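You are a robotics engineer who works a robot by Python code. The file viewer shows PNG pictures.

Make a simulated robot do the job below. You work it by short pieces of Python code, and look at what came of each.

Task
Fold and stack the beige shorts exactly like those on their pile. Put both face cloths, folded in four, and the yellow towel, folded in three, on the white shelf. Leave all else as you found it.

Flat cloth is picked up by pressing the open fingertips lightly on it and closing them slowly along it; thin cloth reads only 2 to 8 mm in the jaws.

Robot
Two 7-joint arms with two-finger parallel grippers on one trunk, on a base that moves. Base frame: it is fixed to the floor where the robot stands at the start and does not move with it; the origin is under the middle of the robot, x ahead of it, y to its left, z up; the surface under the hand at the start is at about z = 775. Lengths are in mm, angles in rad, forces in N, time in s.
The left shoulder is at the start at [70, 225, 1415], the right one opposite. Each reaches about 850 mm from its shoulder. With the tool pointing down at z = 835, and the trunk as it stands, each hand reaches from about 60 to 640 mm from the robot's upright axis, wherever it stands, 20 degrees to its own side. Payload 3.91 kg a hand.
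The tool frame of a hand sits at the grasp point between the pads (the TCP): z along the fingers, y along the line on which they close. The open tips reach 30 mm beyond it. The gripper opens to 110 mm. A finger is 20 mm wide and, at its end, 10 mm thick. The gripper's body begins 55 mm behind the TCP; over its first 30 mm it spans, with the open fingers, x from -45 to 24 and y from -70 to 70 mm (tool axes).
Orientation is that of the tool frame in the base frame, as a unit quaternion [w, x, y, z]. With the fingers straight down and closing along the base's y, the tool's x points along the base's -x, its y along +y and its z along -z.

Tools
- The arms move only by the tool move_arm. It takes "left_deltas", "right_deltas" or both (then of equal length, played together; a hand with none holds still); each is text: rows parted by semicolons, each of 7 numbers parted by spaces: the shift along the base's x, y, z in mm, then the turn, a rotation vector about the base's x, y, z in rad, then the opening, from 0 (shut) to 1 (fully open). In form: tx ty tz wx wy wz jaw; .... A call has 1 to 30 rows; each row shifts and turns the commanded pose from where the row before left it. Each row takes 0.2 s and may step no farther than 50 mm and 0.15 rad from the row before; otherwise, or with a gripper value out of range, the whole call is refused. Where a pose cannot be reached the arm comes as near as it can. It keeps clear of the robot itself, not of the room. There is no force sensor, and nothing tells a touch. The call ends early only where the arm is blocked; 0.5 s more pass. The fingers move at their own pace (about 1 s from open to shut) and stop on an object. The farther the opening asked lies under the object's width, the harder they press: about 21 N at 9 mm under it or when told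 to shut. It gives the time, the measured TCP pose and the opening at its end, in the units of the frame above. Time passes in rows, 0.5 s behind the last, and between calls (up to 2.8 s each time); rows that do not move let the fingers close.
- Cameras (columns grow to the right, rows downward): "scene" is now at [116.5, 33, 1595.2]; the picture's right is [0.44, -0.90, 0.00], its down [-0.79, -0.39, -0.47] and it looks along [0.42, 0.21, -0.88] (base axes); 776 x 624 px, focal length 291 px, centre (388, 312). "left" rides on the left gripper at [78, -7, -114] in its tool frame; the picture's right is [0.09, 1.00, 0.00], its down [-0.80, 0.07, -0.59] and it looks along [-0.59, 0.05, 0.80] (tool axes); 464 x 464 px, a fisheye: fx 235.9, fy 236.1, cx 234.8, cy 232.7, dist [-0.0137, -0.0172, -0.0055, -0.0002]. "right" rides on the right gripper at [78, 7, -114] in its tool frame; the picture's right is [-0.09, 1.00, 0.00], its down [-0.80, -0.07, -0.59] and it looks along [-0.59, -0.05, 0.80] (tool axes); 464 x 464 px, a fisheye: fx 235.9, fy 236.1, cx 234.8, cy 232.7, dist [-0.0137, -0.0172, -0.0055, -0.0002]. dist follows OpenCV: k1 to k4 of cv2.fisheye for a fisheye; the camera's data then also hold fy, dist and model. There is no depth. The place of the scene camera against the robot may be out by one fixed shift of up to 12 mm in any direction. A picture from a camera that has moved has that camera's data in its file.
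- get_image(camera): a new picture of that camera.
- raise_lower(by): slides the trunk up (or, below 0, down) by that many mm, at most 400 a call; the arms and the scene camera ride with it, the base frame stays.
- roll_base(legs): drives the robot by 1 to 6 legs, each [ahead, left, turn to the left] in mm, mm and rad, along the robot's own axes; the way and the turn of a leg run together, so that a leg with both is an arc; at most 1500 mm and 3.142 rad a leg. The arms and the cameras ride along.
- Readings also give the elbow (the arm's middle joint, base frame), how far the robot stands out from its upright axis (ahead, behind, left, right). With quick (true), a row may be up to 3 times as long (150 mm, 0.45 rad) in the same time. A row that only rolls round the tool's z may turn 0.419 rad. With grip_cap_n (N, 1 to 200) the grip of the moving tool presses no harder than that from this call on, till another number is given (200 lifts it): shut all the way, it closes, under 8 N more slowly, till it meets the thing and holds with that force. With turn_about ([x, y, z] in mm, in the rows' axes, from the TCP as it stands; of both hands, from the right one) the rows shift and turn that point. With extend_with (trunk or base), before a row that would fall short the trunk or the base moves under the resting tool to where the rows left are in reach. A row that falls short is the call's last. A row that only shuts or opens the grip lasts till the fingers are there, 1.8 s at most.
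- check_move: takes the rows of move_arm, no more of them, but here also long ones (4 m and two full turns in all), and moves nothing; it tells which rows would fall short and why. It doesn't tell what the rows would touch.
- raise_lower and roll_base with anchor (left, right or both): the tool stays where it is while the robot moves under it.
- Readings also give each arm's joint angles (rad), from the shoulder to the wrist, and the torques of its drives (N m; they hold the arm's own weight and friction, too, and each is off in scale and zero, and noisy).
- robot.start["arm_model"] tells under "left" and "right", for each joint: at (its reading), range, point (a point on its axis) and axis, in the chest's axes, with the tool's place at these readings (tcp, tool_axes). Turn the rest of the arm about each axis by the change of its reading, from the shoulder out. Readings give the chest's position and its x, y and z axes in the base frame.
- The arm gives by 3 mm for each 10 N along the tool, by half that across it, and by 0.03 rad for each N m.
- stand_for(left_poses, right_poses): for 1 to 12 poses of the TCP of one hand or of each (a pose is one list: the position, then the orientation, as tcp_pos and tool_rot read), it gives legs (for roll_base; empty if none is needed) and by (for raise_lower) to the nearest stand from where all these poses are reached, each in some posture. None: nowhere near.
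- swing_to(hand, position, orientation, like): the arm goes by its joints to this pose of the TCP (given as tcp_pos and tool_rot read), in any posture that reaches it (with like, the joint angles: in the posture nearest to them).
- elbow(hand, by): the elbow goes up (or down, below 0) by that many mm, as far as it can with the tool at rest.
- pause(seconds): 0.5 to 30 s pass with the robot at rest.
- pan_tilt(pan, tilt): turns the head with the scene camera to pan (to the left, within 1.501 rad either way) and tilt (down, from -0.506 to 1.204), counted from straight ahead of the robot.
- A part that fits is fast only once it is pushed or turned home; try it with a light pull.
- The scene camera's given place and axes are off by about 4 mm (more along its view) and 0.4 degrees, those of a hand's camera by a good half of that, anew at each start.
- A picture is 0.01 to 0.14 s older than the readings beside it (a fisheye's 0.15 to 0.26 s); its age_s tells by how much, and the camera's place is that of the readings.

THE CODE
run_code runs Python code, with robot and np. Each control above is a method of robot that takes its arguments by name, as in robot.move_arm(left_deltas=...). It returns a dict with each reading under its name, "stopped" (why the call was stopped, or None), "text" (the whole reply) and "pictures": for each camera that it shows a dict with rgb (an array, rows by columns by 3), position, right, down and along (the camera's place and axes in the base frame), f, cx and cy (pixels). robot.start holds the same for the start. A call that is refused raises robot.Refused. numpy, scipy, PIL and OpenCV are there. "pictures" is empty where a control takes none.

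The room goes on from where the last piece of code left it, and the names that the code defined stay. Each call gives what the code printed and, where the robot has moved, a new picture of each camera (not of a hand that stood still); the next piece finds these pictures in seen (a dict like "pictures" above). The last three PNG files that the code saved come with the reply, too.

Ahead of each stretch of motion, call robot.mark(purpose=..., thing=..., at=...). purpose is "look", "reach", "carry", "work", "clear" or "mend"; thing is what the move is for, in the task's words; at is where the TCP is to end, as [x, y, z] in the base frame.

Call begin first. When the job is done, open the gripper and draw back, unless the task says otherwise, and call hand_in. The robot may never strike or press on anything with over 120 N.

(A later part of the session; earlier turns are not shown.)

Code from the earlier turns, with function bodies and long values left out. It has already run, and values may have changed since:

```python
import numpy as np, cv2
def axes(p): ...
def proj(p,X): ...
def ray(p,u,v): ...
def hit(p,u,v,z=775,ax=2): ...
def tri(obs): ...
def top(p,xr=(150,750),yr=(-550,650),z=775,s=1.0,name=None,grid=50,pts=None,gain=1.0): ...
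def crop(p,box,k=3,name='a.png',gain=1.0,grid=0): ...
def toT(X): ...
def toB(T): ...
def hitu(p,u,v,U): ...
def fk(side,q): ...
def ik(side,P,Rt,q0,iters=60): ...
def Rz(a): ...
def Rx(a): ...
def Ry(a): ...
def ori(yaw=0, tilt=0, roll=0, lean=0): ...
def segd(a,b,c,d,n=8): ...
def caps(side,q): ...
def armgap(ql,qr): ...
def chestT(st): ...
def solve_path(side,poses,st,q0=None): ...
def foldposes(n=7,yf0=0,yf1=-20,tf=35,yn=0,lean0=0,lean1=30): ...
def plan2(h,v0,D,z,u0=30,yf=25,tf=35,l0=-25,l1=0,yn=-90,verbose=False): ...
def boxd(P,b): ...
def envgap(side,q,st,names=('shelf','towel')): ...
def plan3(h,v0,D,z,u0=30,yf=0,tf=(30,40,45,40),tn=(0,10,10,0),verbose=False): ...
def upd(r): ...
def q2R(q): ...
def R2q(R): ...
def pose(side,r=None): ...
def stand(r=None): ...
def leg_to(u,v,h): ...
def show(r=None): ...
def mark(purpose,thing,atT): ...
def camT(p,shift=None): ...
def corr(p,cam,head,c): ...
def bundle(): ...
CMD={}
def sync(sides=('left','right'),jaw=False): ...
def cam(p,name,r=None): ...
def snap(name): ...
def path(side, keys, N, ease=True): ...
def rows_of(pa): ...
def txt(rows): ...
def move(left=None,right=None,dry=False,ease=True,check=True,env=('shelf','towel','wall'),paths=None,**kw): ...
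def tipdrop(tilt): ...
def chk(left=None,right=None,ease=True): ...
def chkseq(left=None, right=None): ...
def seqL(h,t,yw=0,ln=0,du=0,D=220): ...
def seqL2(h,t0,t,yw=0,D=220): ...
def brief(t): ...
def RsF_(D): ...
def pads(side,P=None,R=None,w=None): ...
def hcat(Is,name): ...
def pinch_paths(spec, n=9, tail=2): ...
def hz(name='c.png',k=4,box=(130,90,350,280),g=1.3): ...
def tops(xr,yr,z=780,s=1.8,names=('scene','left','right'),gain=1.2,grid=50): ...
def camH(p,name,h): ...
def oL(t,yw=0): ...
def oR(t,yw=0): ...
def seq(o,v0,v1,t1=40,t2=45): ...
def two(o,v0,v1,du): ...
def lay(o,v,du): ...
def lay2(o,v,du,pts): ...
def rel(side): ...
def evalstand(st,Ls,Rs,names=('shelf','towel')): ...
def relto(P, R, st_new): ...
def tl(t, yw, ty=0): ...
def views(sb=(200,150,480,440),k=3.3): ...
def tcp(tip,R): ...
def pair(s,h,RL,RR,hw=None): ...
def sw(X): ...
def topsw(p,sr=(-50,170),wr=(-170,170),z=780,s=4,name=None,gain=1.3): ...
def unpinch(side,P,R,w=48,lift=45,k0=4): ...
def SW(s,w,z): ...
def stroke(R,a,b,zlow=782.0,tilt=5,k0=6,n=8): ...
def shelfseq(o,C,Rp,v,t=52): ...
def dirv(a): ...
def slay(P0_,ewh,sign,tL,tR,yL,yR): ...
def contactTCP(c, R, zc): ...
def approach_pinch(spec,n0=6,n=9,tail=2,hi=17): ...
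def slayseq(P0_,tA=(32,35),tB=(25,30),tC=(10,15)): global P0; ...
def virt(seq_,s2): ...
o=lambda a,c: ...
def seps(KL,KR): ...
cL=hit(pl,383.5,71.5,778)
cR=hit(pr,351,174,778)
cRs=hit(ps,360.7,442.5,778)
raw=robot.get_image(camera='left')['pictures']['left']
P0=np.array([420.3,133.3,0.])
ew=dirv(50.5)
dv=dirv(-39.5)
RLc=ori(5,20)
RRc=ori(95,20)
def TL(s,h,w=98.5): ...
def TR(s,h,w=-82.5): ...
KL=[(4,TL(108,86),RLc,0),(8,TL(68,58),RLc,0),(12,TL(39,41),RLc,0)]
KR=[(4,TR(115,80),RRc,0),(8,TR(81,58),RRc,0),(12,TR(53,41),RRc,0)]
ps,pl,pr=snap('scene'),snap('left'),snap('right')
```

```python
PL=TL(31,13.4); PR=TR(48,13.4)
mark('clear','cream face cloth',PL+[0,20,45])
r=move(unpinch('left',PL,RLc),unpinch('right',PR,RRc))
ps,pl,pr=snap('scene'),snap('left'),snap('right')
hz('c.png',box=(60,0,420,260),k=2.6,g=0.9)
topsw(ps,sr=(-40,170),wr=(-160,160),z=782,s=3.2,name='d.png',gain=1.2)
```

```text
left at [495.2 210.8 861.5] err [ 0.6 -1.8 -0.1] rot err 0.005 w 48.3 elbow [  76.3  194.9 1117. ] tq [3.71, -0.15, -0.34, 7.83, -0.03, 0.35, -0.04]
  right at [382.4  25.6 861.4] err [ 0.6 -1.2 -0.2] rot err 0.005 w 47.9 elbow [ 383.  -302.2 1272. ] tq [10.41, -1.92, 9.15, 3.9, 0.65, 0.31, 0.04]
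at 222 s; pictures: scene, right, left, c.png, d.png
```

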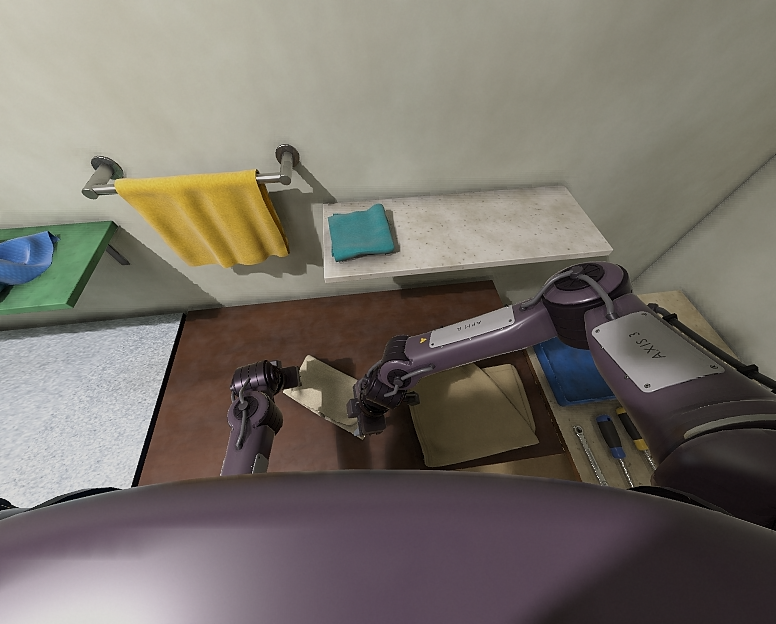

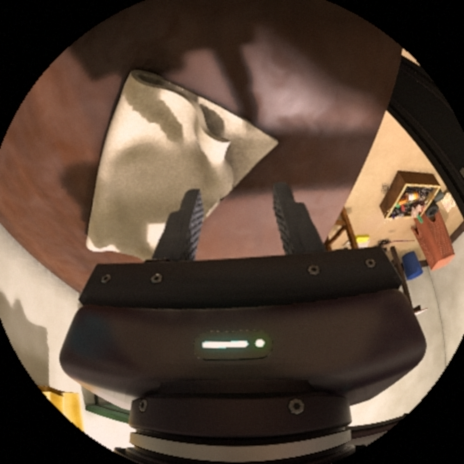

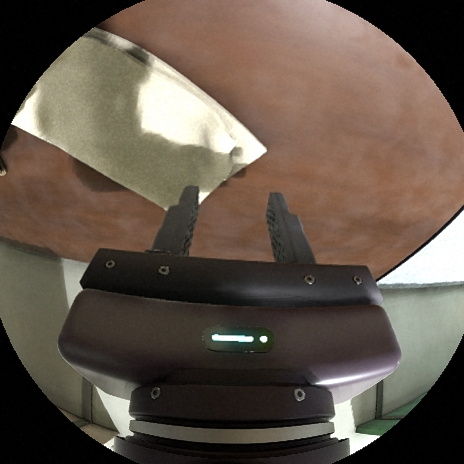

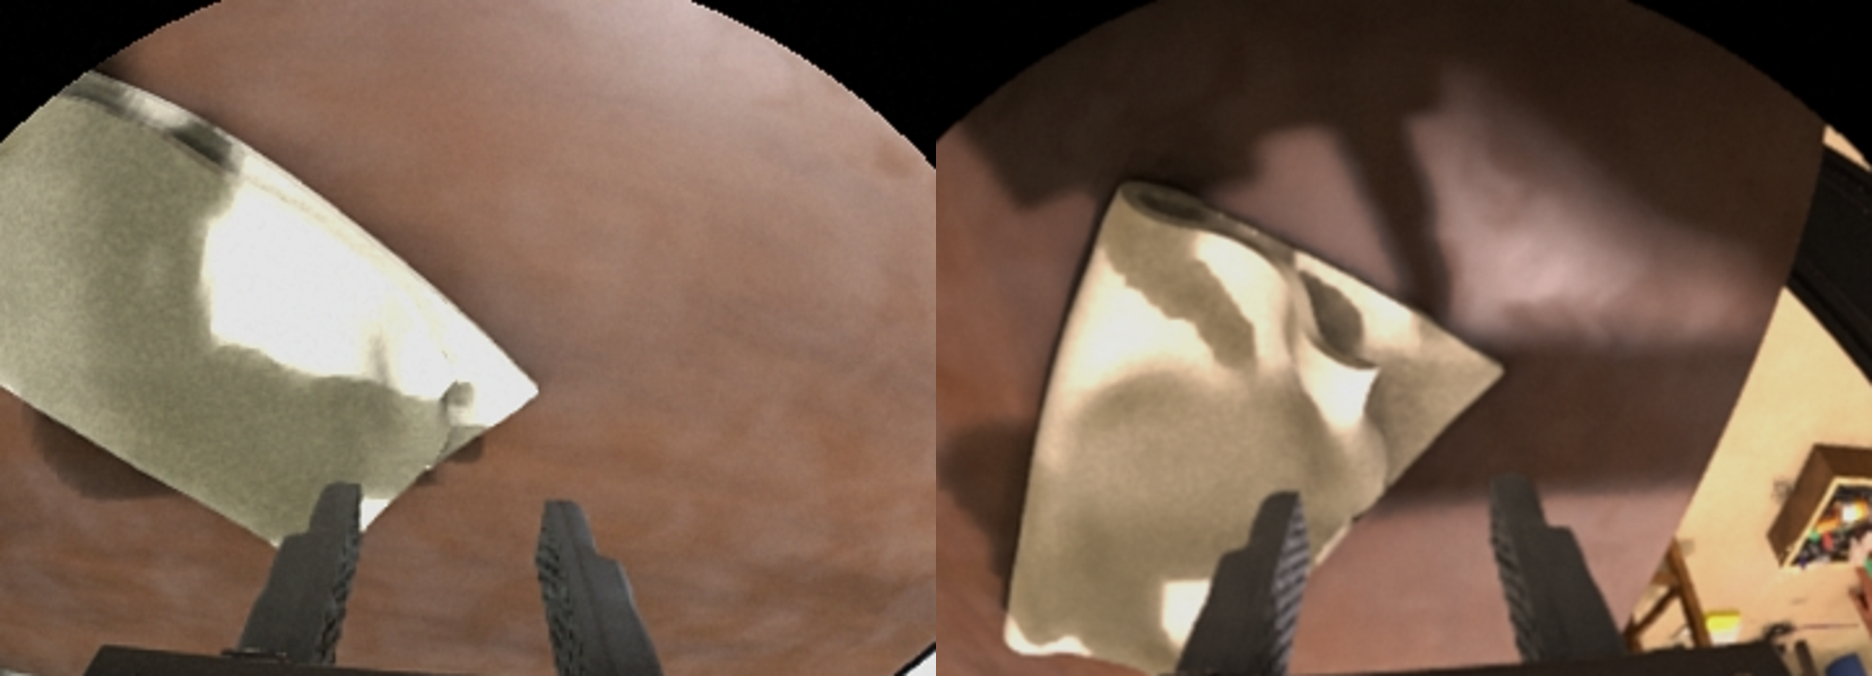

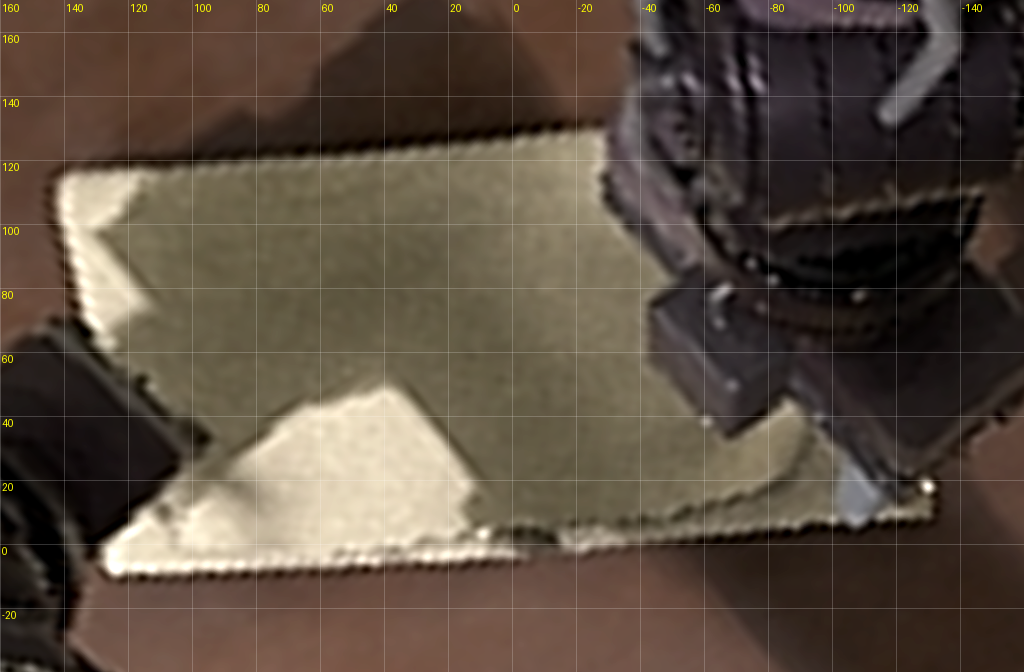

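```python
def avg(name,n=5):
    ps_=[robot.get_image(camera=name)['pictures'][name] for i in range(n)]
    p=snap(name); p=dict(p); p['rgb']=np.mean([q['rgb'].astype(float) for q in ps_],0).astype(np.uint8); return p
pr=avg('right'); pl=avg('left')
crop(pr,(140,60,300,210),6.5,'a.png',gain=1.1)
crop(pl,(170,90,290,210),7,'b.png',gain=0.95)
topsw(pr,sr=(-20,160),wr=(-150,20),z=784,s=5,name='d.png',gain=1.1)
```

```text
at 222 s; pictures: a.png, b.png, d.png
```

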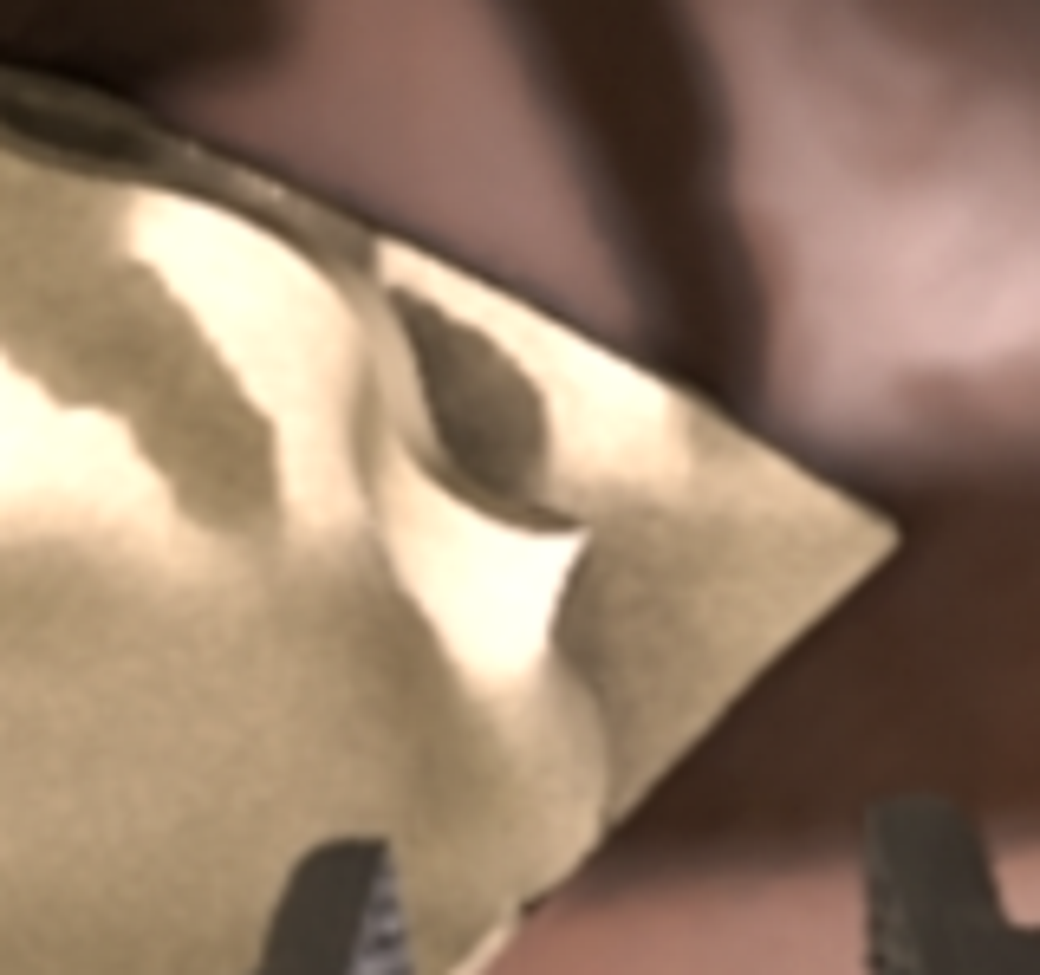

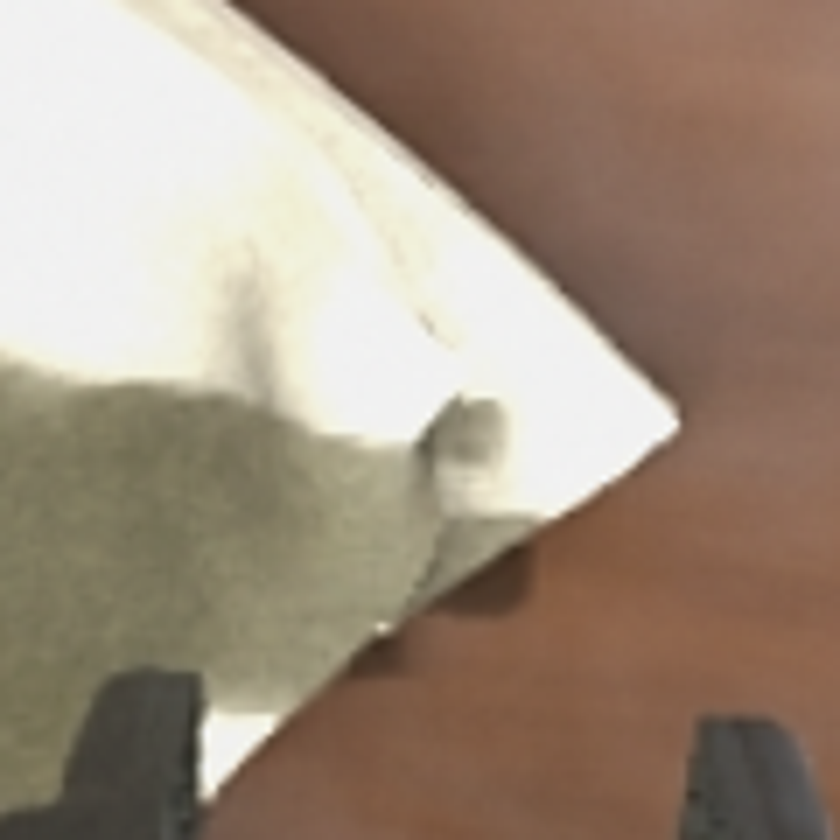

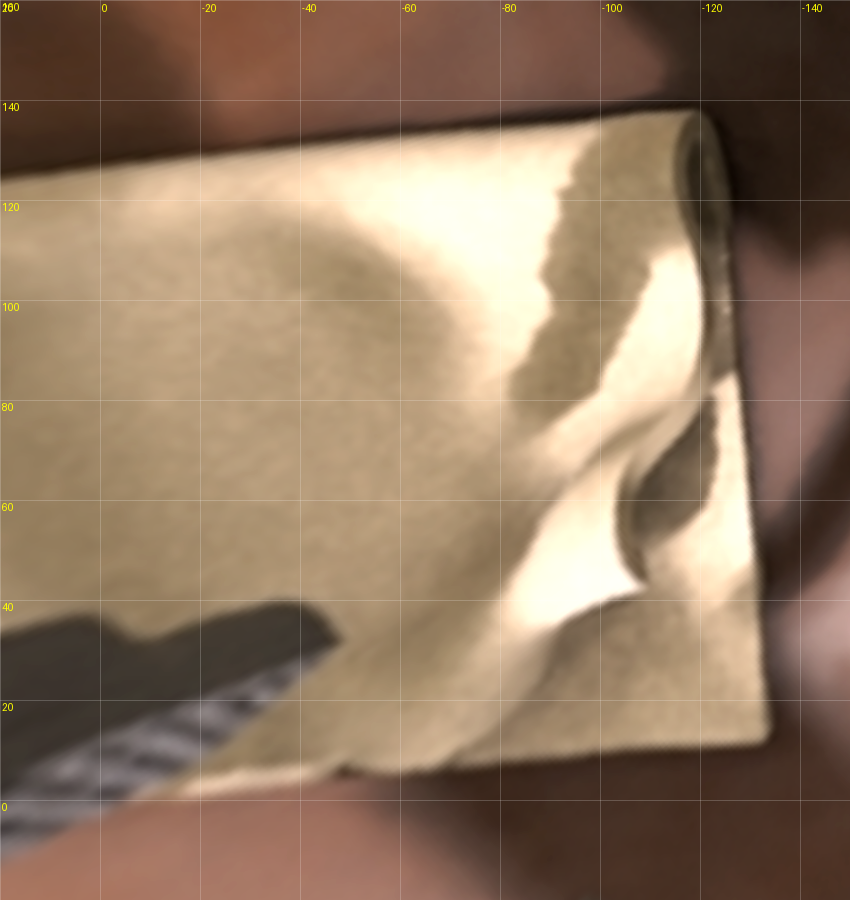

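```python
RLs=ori(5,10); RRs=ori(95,12)
def TS(R,s,w,z): return contactTCP(SW(s,w,0),R,z)
def TS(R,s,w,z,t):
    q=SW(s,w,0); p=q-30*R[:,2]; p[2]=z+tipdrop(t); return p
zl=785.5
KR=[(5,TS(RRs,74,-66,zl+16,12),RRs,0),(7,TS(RRs,70,-70,zl,12),RRs,0),(14,TS(RRs,16,-126,zl,12),RRs,0),(19,TS(RRs,8,-140,zl+48,12),RRs,0)]
KL=[(3,CMD['left'][0],CMD['left'][1],24),(8,TS(RLs,54,70,zl+16,10),RLs,0),(10,TS(RLs,50,74,zl,10),RLs,0),(16,TS(RLs,-2,124,zl,10),RLs,0),(21,TS(RLs,-10,140,zl+48,10),RLs,0)]
move(KL,KR,dry=True)
```

```text
left max step 19.2 0.052 rows 21
right max step 17.4 0.041 rows 21
left ik err 0.4 env {'shelf': 126, 'towel': 211, 'wall': 290} q end [-0.18, 0.56, -0.12, 1.68, -0.95, -1.03, 1.41]
right ik err 0.5 env {'shelf': 129, 'towel': 276, 'wall': 305} q end [0.34, 0.31, -1.19, 1.62, -1.1, -0.95, 0.5]
arm gap 25
every row is in reach
at 222 s; pictures: scene
```

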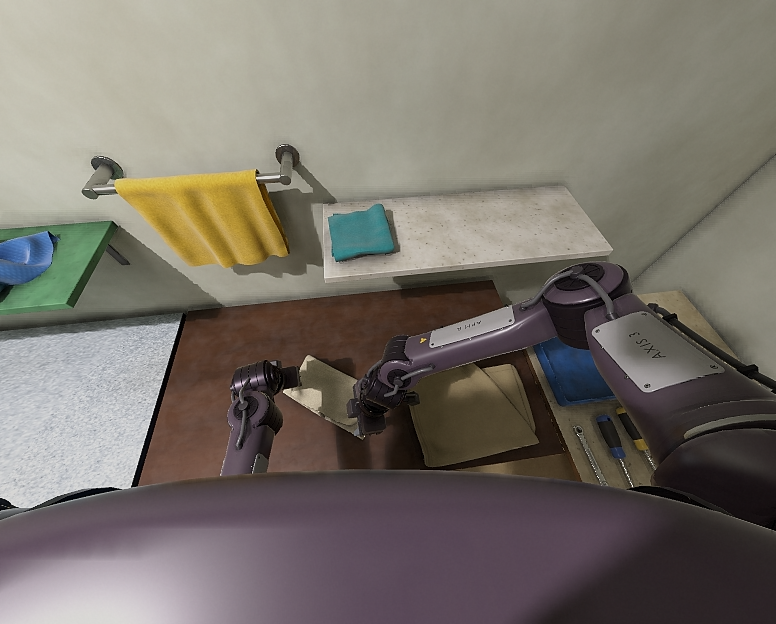

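```python
mark('work','cream face cloth',KR[2][1])
r=move(KL,KR)
ps,pl,pr=snap('scene'),snap('left'),snap('right')
hz('c.png',box=(60,0,420,260),k=2.6,g=0.9)
topsw(ps,sr=(-40,170),wr=(-160,160),z=782,s=3.2,name='d.png',gain=1.2)
```

```text
left at [497.1 245.6 864.3] err [ 0.7 -1.6 -0.5] rot err 0.003 w 0.0 elbow [ 108.   197.3 1107. ] tq [4.2, 1.15, -0.58, 8.14, 0.0, 0.07, 0.06]
  right at [338.1  12.8 864.8] err [ 0.1 -1.1 -0.1] rot err 0.005 w 0.0 elbow [ 386.8 -289.6 1271. ] tq [9.42, -1.7, 8.88, 4.47, 0.4, 0.13, 0.08]
at 226 s; pictures: scene, right, left, c.png, d.png
```

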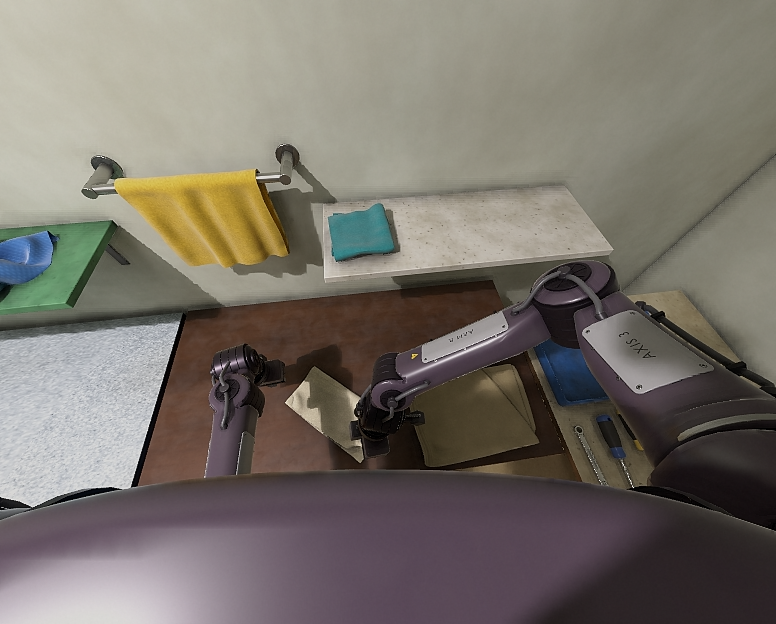

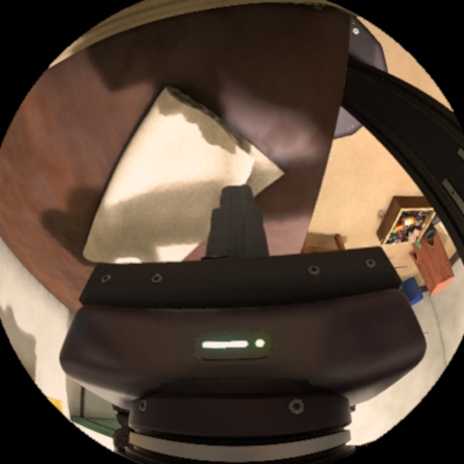

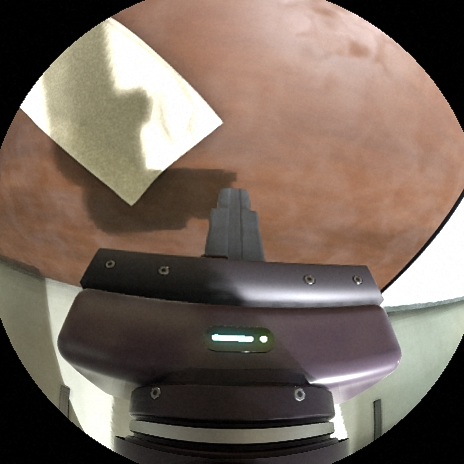

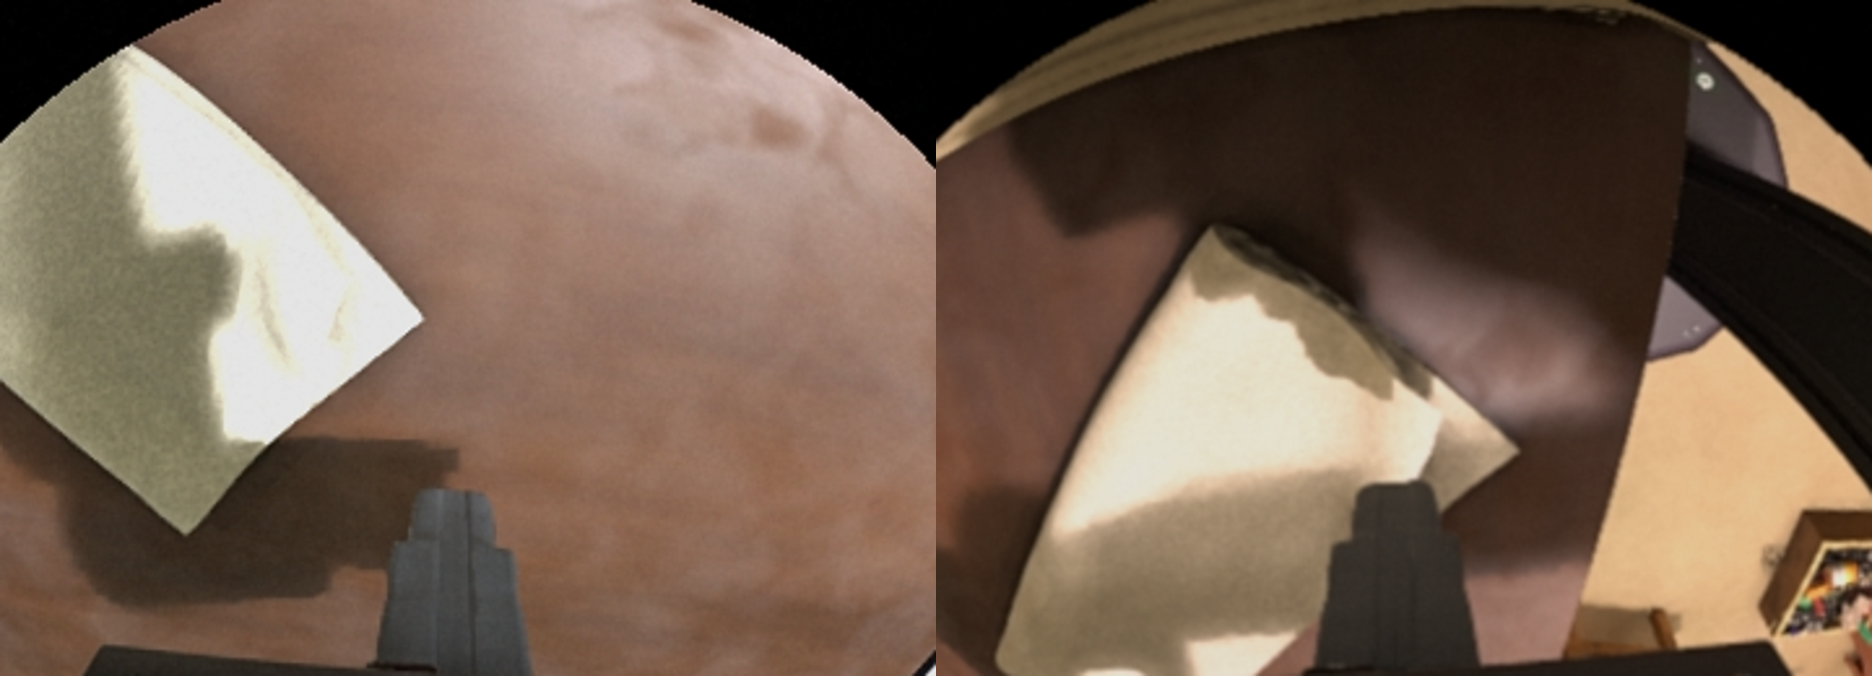

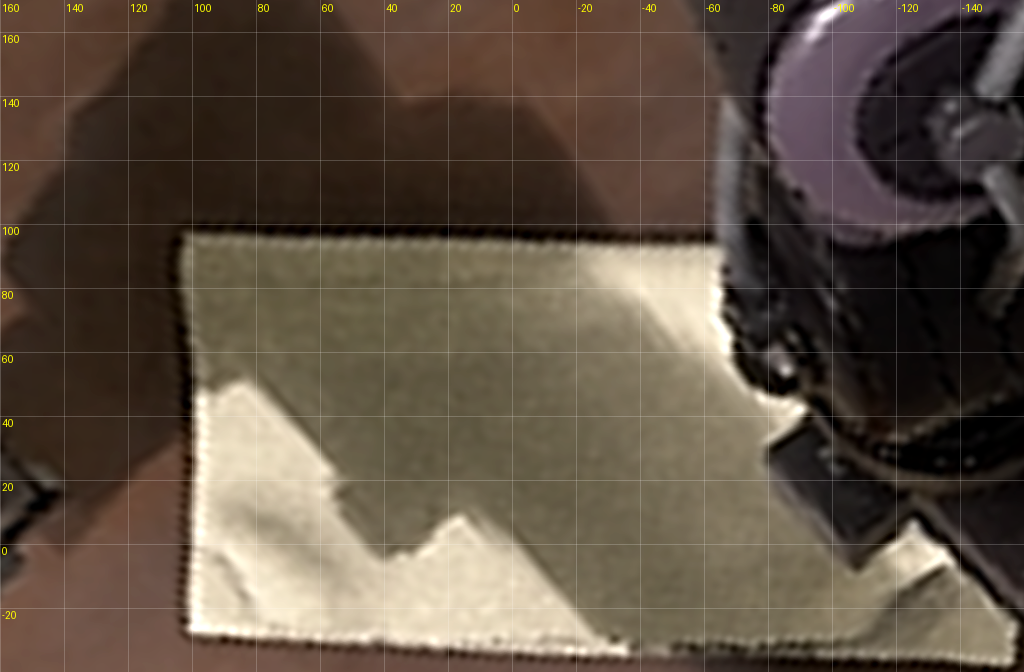

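```python
pr=avg('right'); pl=avg('left'); ps=avg('scene')
topsw(pr,sr=(-60,120),wr=(-180,0),z=783,s=4.5,name='a.png',gain=1.1)
topsw(pl,sr=(-60,120),wr=(-60,120),z=783,s=4.5,name='b.png',gain=0.95)
crop(ps,(275,355,405,475),8,'d.png',gain=1.1)
```

```text
at 226 s; pictures: a.png, b.png, d.png
```

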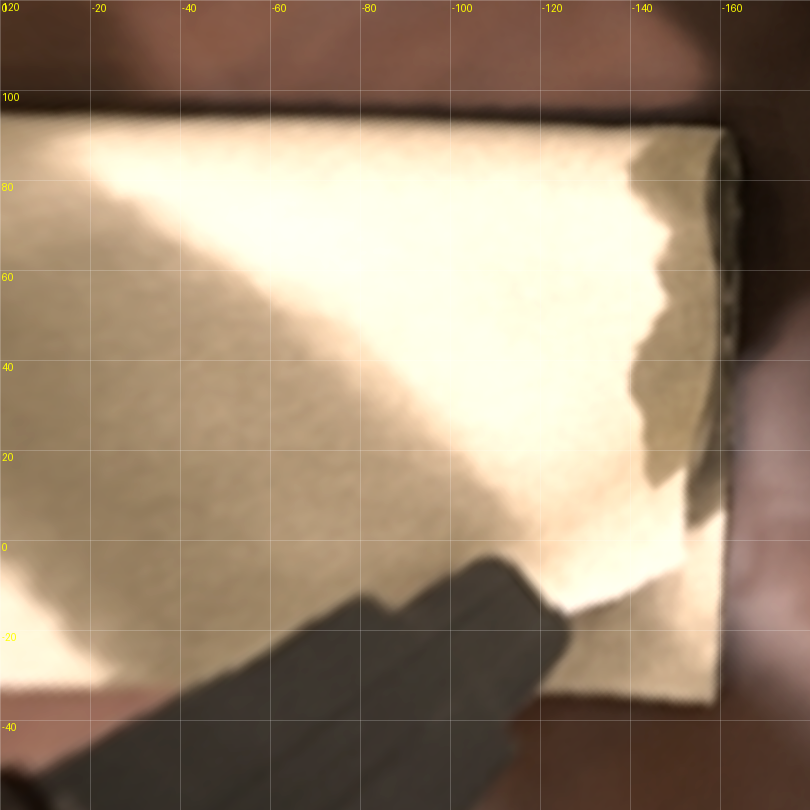

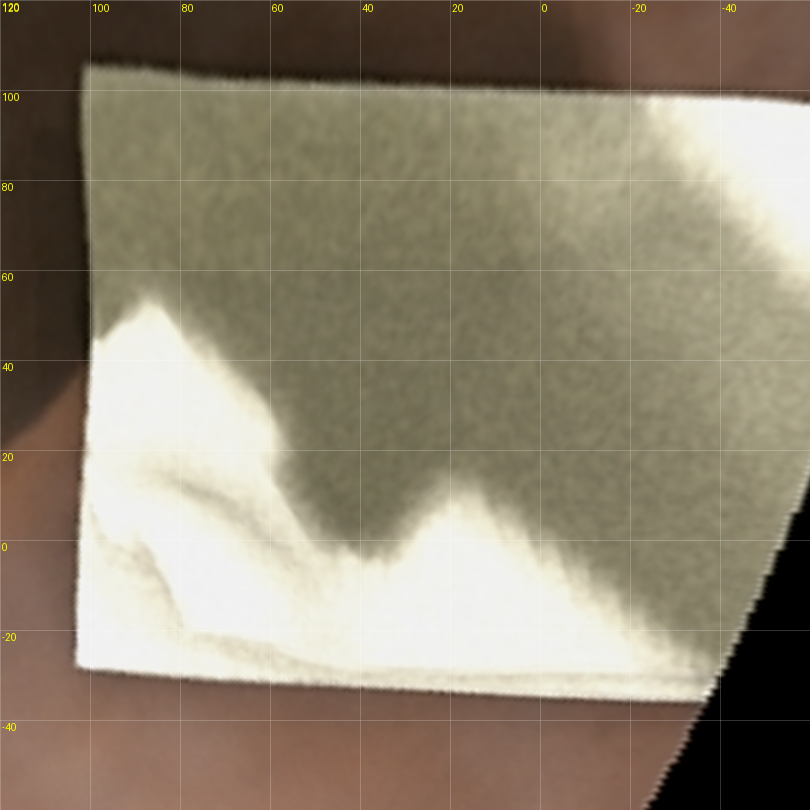

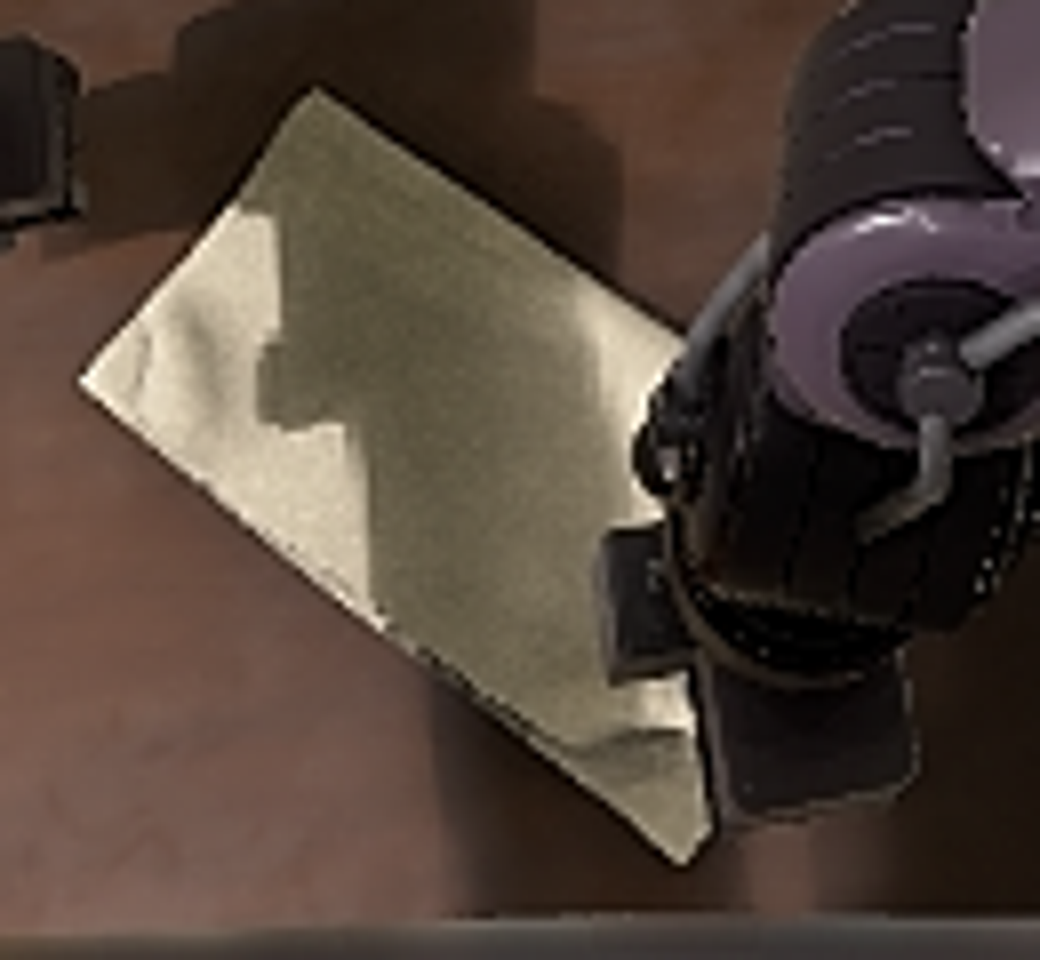

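```python
Cc=SW(32,-29.5,0); print(Cc)
RP=ori(139,4); Pt=Cc-30*RP[:,2]; Pt[2]=781.6-3+tipdrop(4)
pa=approach_pinch({'right':(Pt,RP,66,np.zeros(3))},n0=10,n=11,hi=22)
N=len(pa['right'])-1
pa['left']=path('left',[(9,np.array([500,345,930.]),ori(-25,22),44),(N,np.array([500,345,930.]),ori(-25,22),44)],N,True)
move(paths=pa,dry=True)
sq=[(Pt,RP),(Pt+[0,0,170],ori(130,8)),(np.array([470,-60,1150.]),Rz(np.radians(15))@oR(30)),(tcp([560,-170,1275],oR(50)),oR(50)),(tcp([765,-170,1262],oR(50)),oR(50)),(tcp([745,-170,1220],oR(50)),oR(50)),(tcp([655,-170,1148],oR(50)),oR(50))]
print(brief(chkseq(None,sq)))
```

```text
[426.2  90.2   0. ]
right max step 22.1 0.143 rows 24
left max step 19.5 0.093 rows 24
right ik err 0.4 env {'shelf': 130, 'towel': 253, 'wall': 305} q end [0.37, -0.18, -0.97, 0.9, -0.73, -1.16, -0.89]
left ik err 0.4 env {'shelf': 181, 'towel': 204, 'wall': 295} q end [0.11, 1.48, -0.89, 1.87, -0.45, -0.24, 1.38]
arm gap 122
every row is in reach
ok
at 226 s; pictures: scene
```

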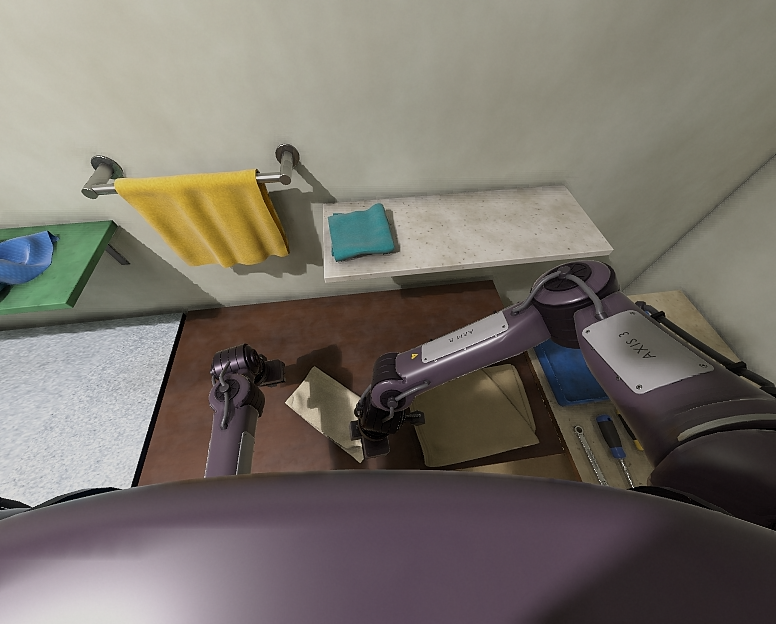

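```python
mark('reach','cream face cloth',Pt)
r=move(paths=pa)
hz('c.png',box=(0,0,464,300),k=2.0,g=0.95)
crop(snap('scene'),(275,345,415,475),7,'d.png',gain=1.1)
```

```text
right at [428.5  88.9 811.6] err [0.7 0.1 2.4] rot err 0.004 w 11.2 elbow [ 318.1 -173.3 1180. ] tq [8.09, -5.16, 4.67, 4.6, 0.09, -0.07, 0.05]
  left at [500.7 343.1 929.6] err [ 0.7 -1.9 -0.4] rot err 0.003 w 44.1 elbow [ 198.4  179.9 1103. ] tq [6.0, 3.74, -1.14, 6.99, 0.03, 0.34, -0.02]
at 235 s; pictures: scene, right, left, c.png, d.png
```

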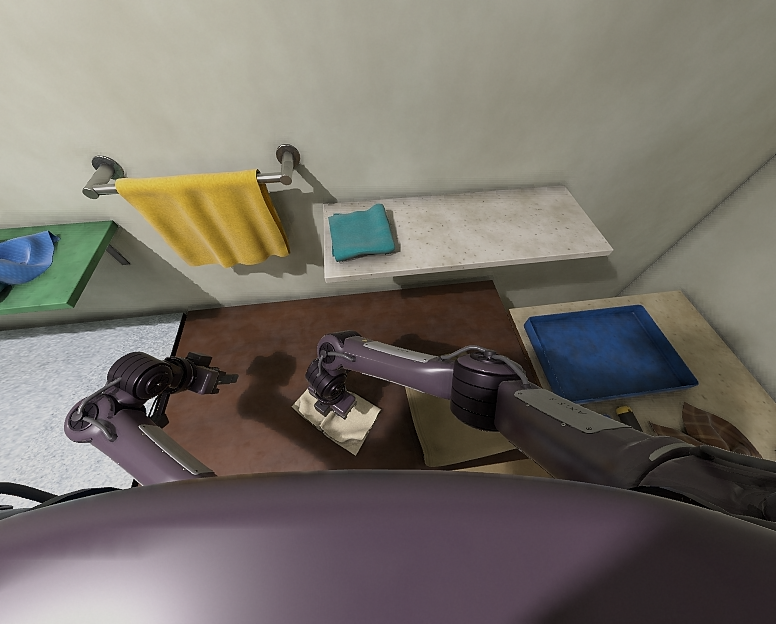

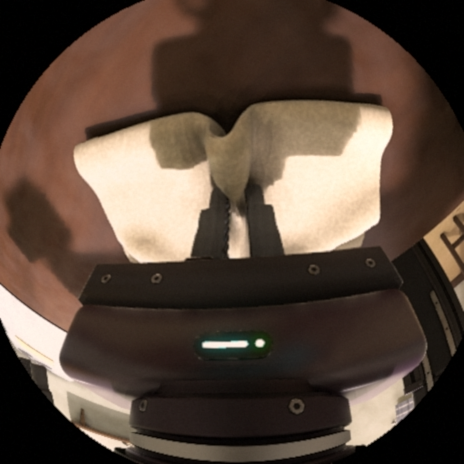

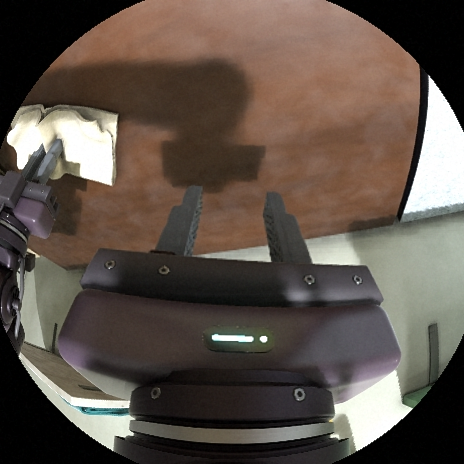

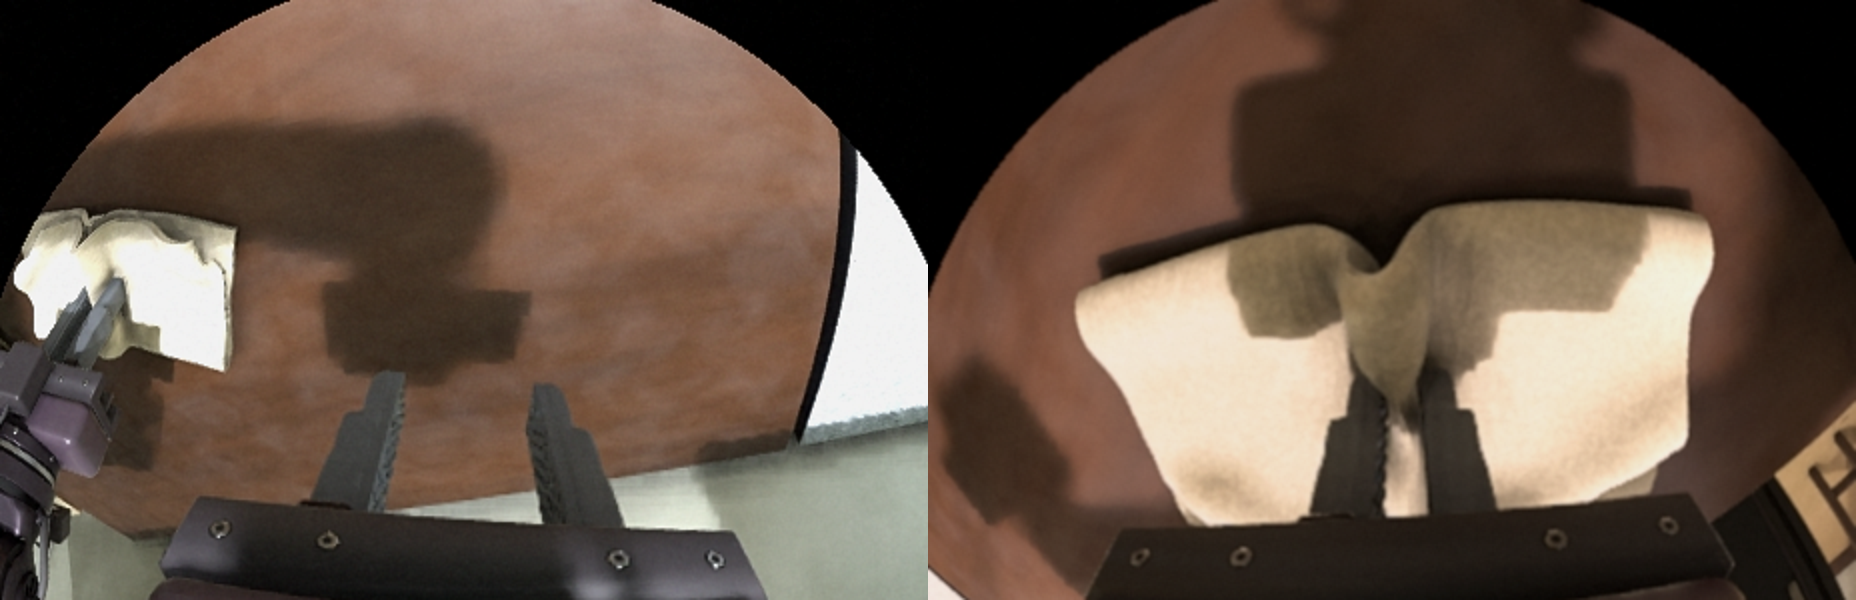

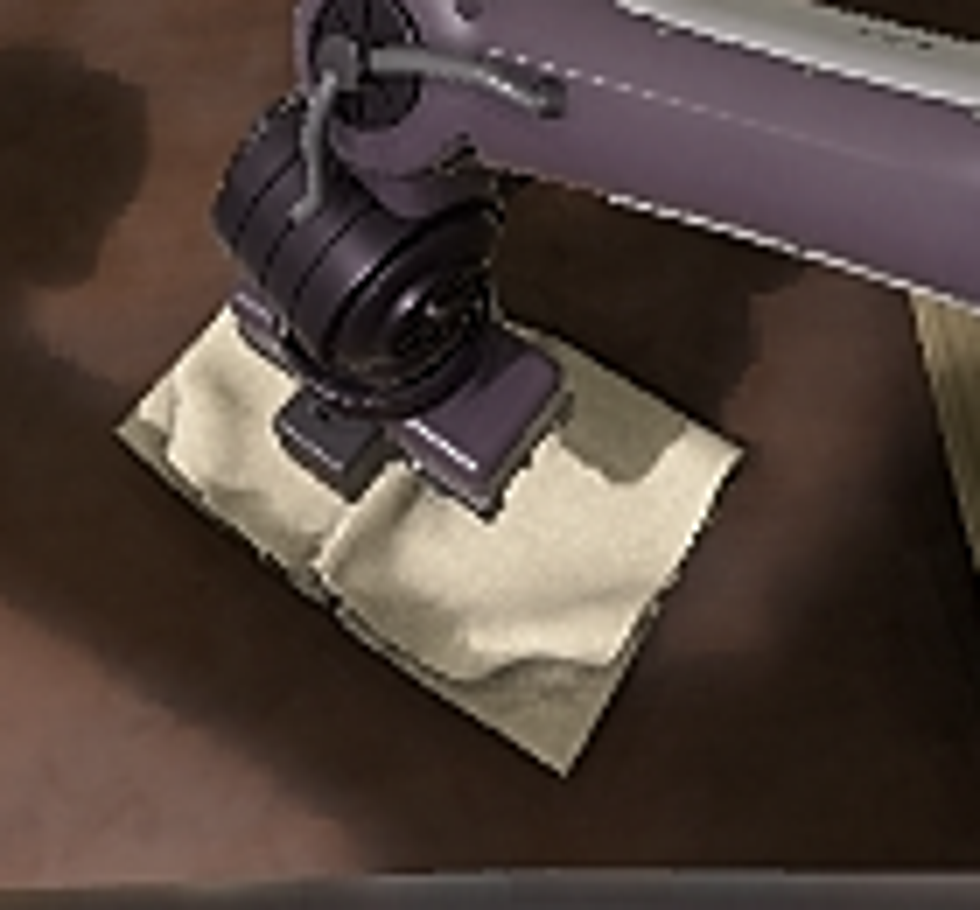

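```python
R1=Rz(np.radians(12))@oR(28)
KR=[(9,Pt+[0,0,150],RP,0),(18,np.array([470,-20,1110.]),R1,0)]
mark('carry','cream face cloth',tcp([655,-175,1148],oR(50)))
r=move(None,KR)
hz('c.png',box=(0,0,464,330),k=2.0,g=0.95)
crop(snap('scene'),(300,270,460,430),6,'d.png',gain=1.2)
```

```text
right at [ 469.4  -21.  1109.7] err [-0.6 -1.  -0.3] rot err 0.006 w 10.1 elbow [ 407.8 -311.9 1439. ] tq [12.04, 1.15, 10.42, 0.19, 0.09, -0.87, 0.15]
at 240 s; pictures: scene, right, c.png, d.png
```

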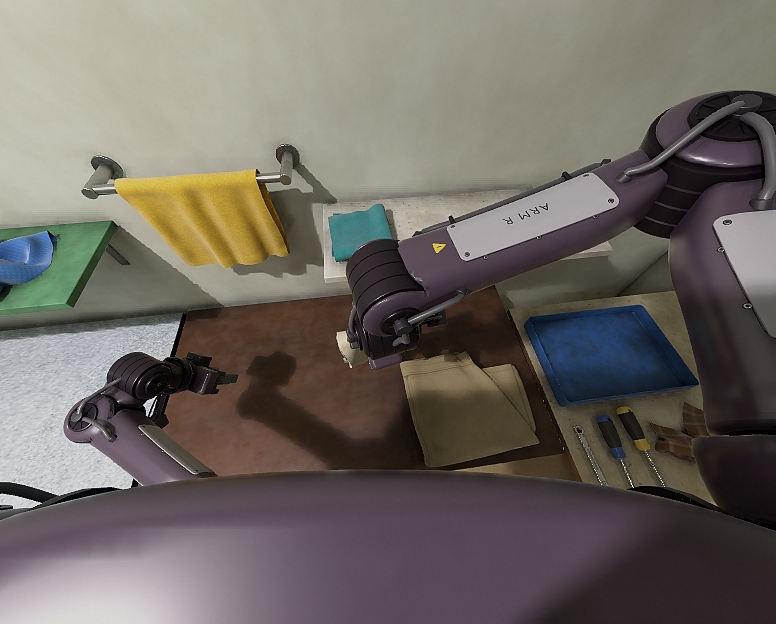

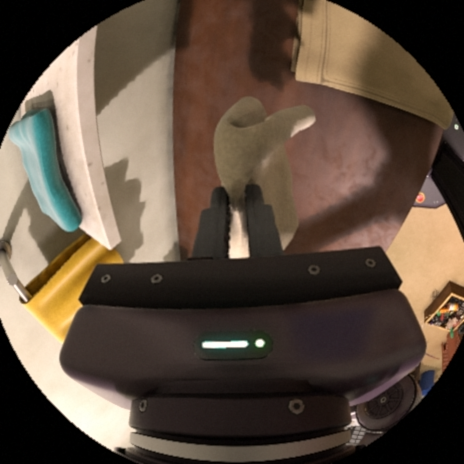

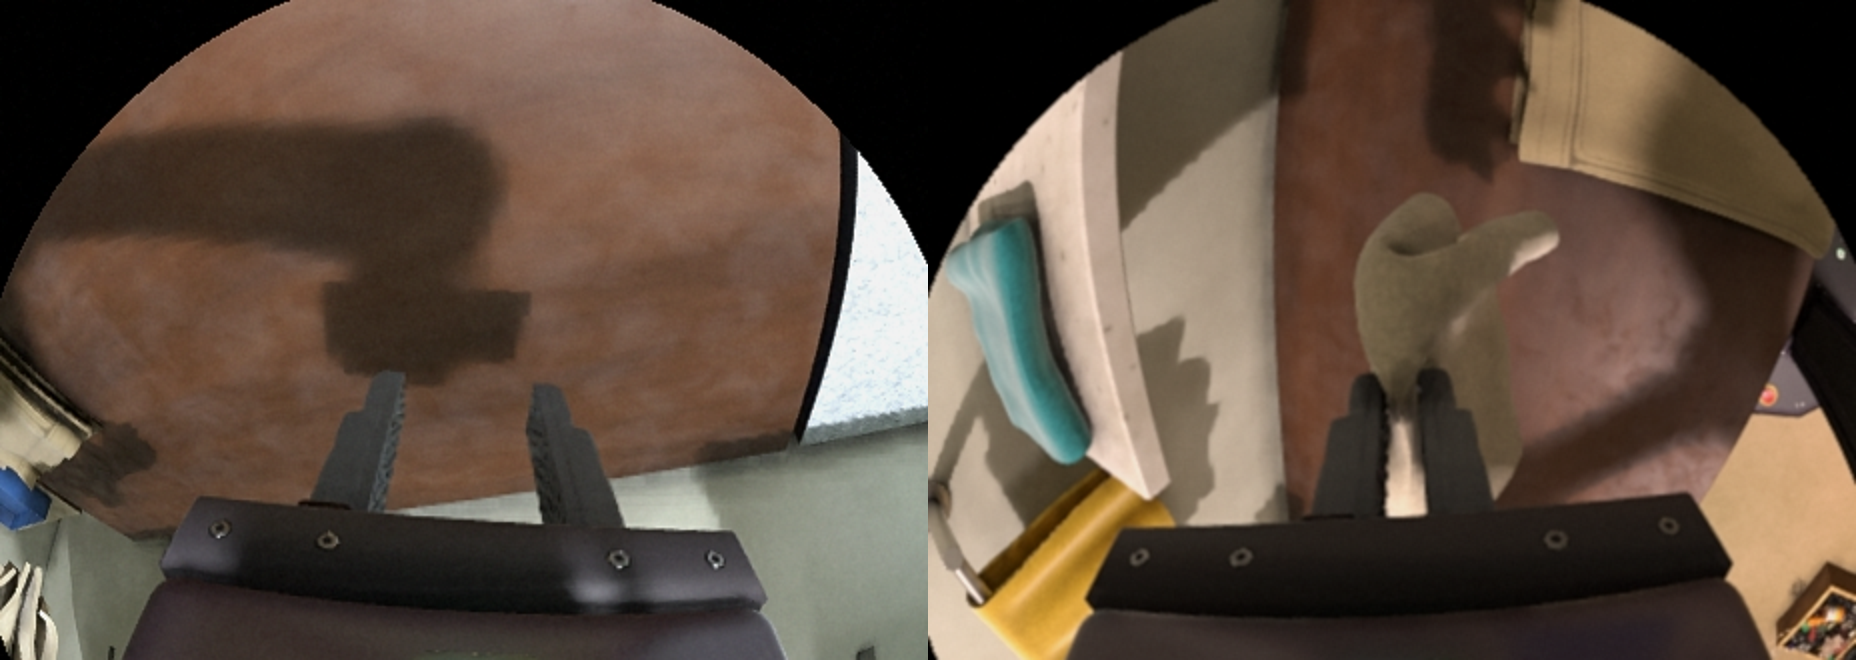

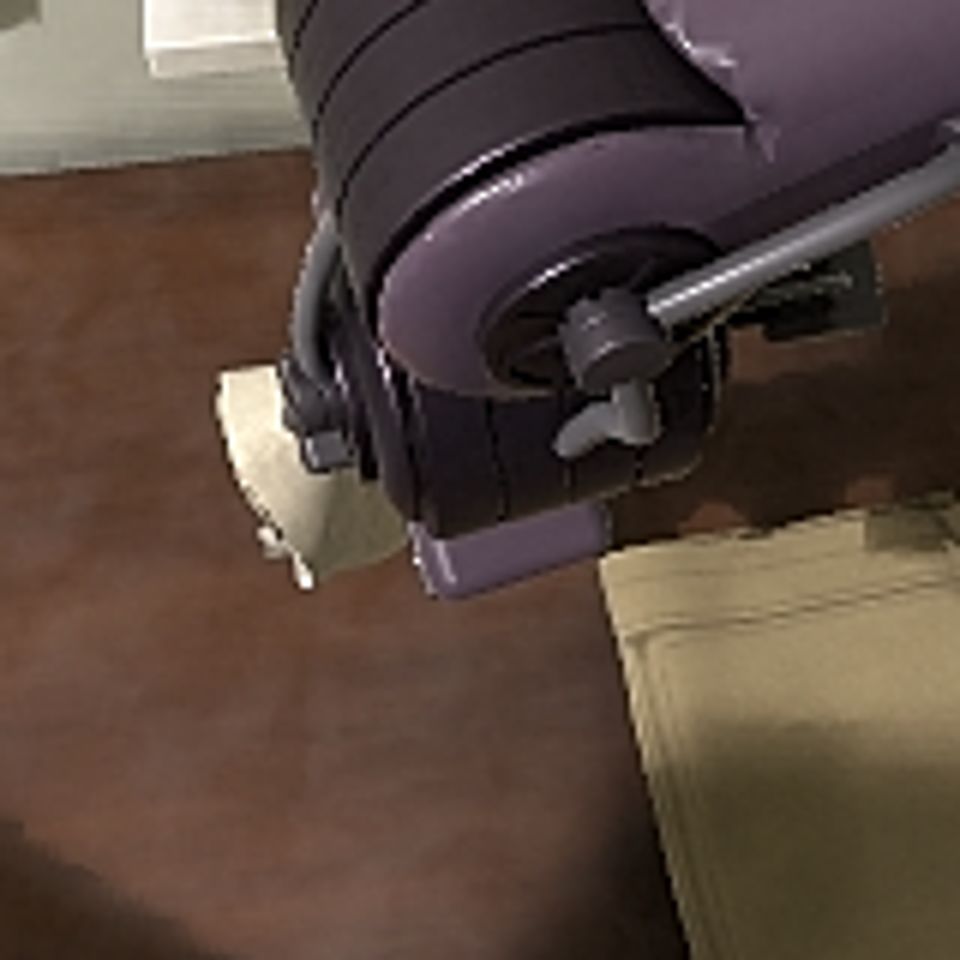

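```python
pl=avg('left'); pr=avg('right'); ps=avg('scene')
crop(pl,(0,255,80,375),8,'a.png',gain=1.0,grid=10)
crop(pr,(190,80,340,270),5,'b.png',gain=1.5,grid=20)
tipP=pose('right')[0]+30*pose('right')[1][:,2]; print(tipP)
for nm,(c,r_) in {'flare':(314,117),'other':(247,97),'open edge':(297,225)}.items():
    print(nm,[hit(pr,c,r_,z).round() for z in (960,980,1000,1020)])
```

```text
[ 483.   -18.2 1083.1]
flare [array([461., -63., 960.]), array([458., -67., 980.]), array([ 456.,  -70., 1000.]), array([ 453.,  -74., 1020.])]
other [array([538., -67., 960.]), array([529., -70., 980.]), array([ 520.,  -74., 1000.]), array([ 511.,  -77., 1020.])]
open edge [array([446.,  75., 960.]), array([444.,  60., 980.]), array([ 443.,   46., 1000.]), array([ 441.,   31., 1020.])]
at 240 s; pictures: a.png, b.png
```

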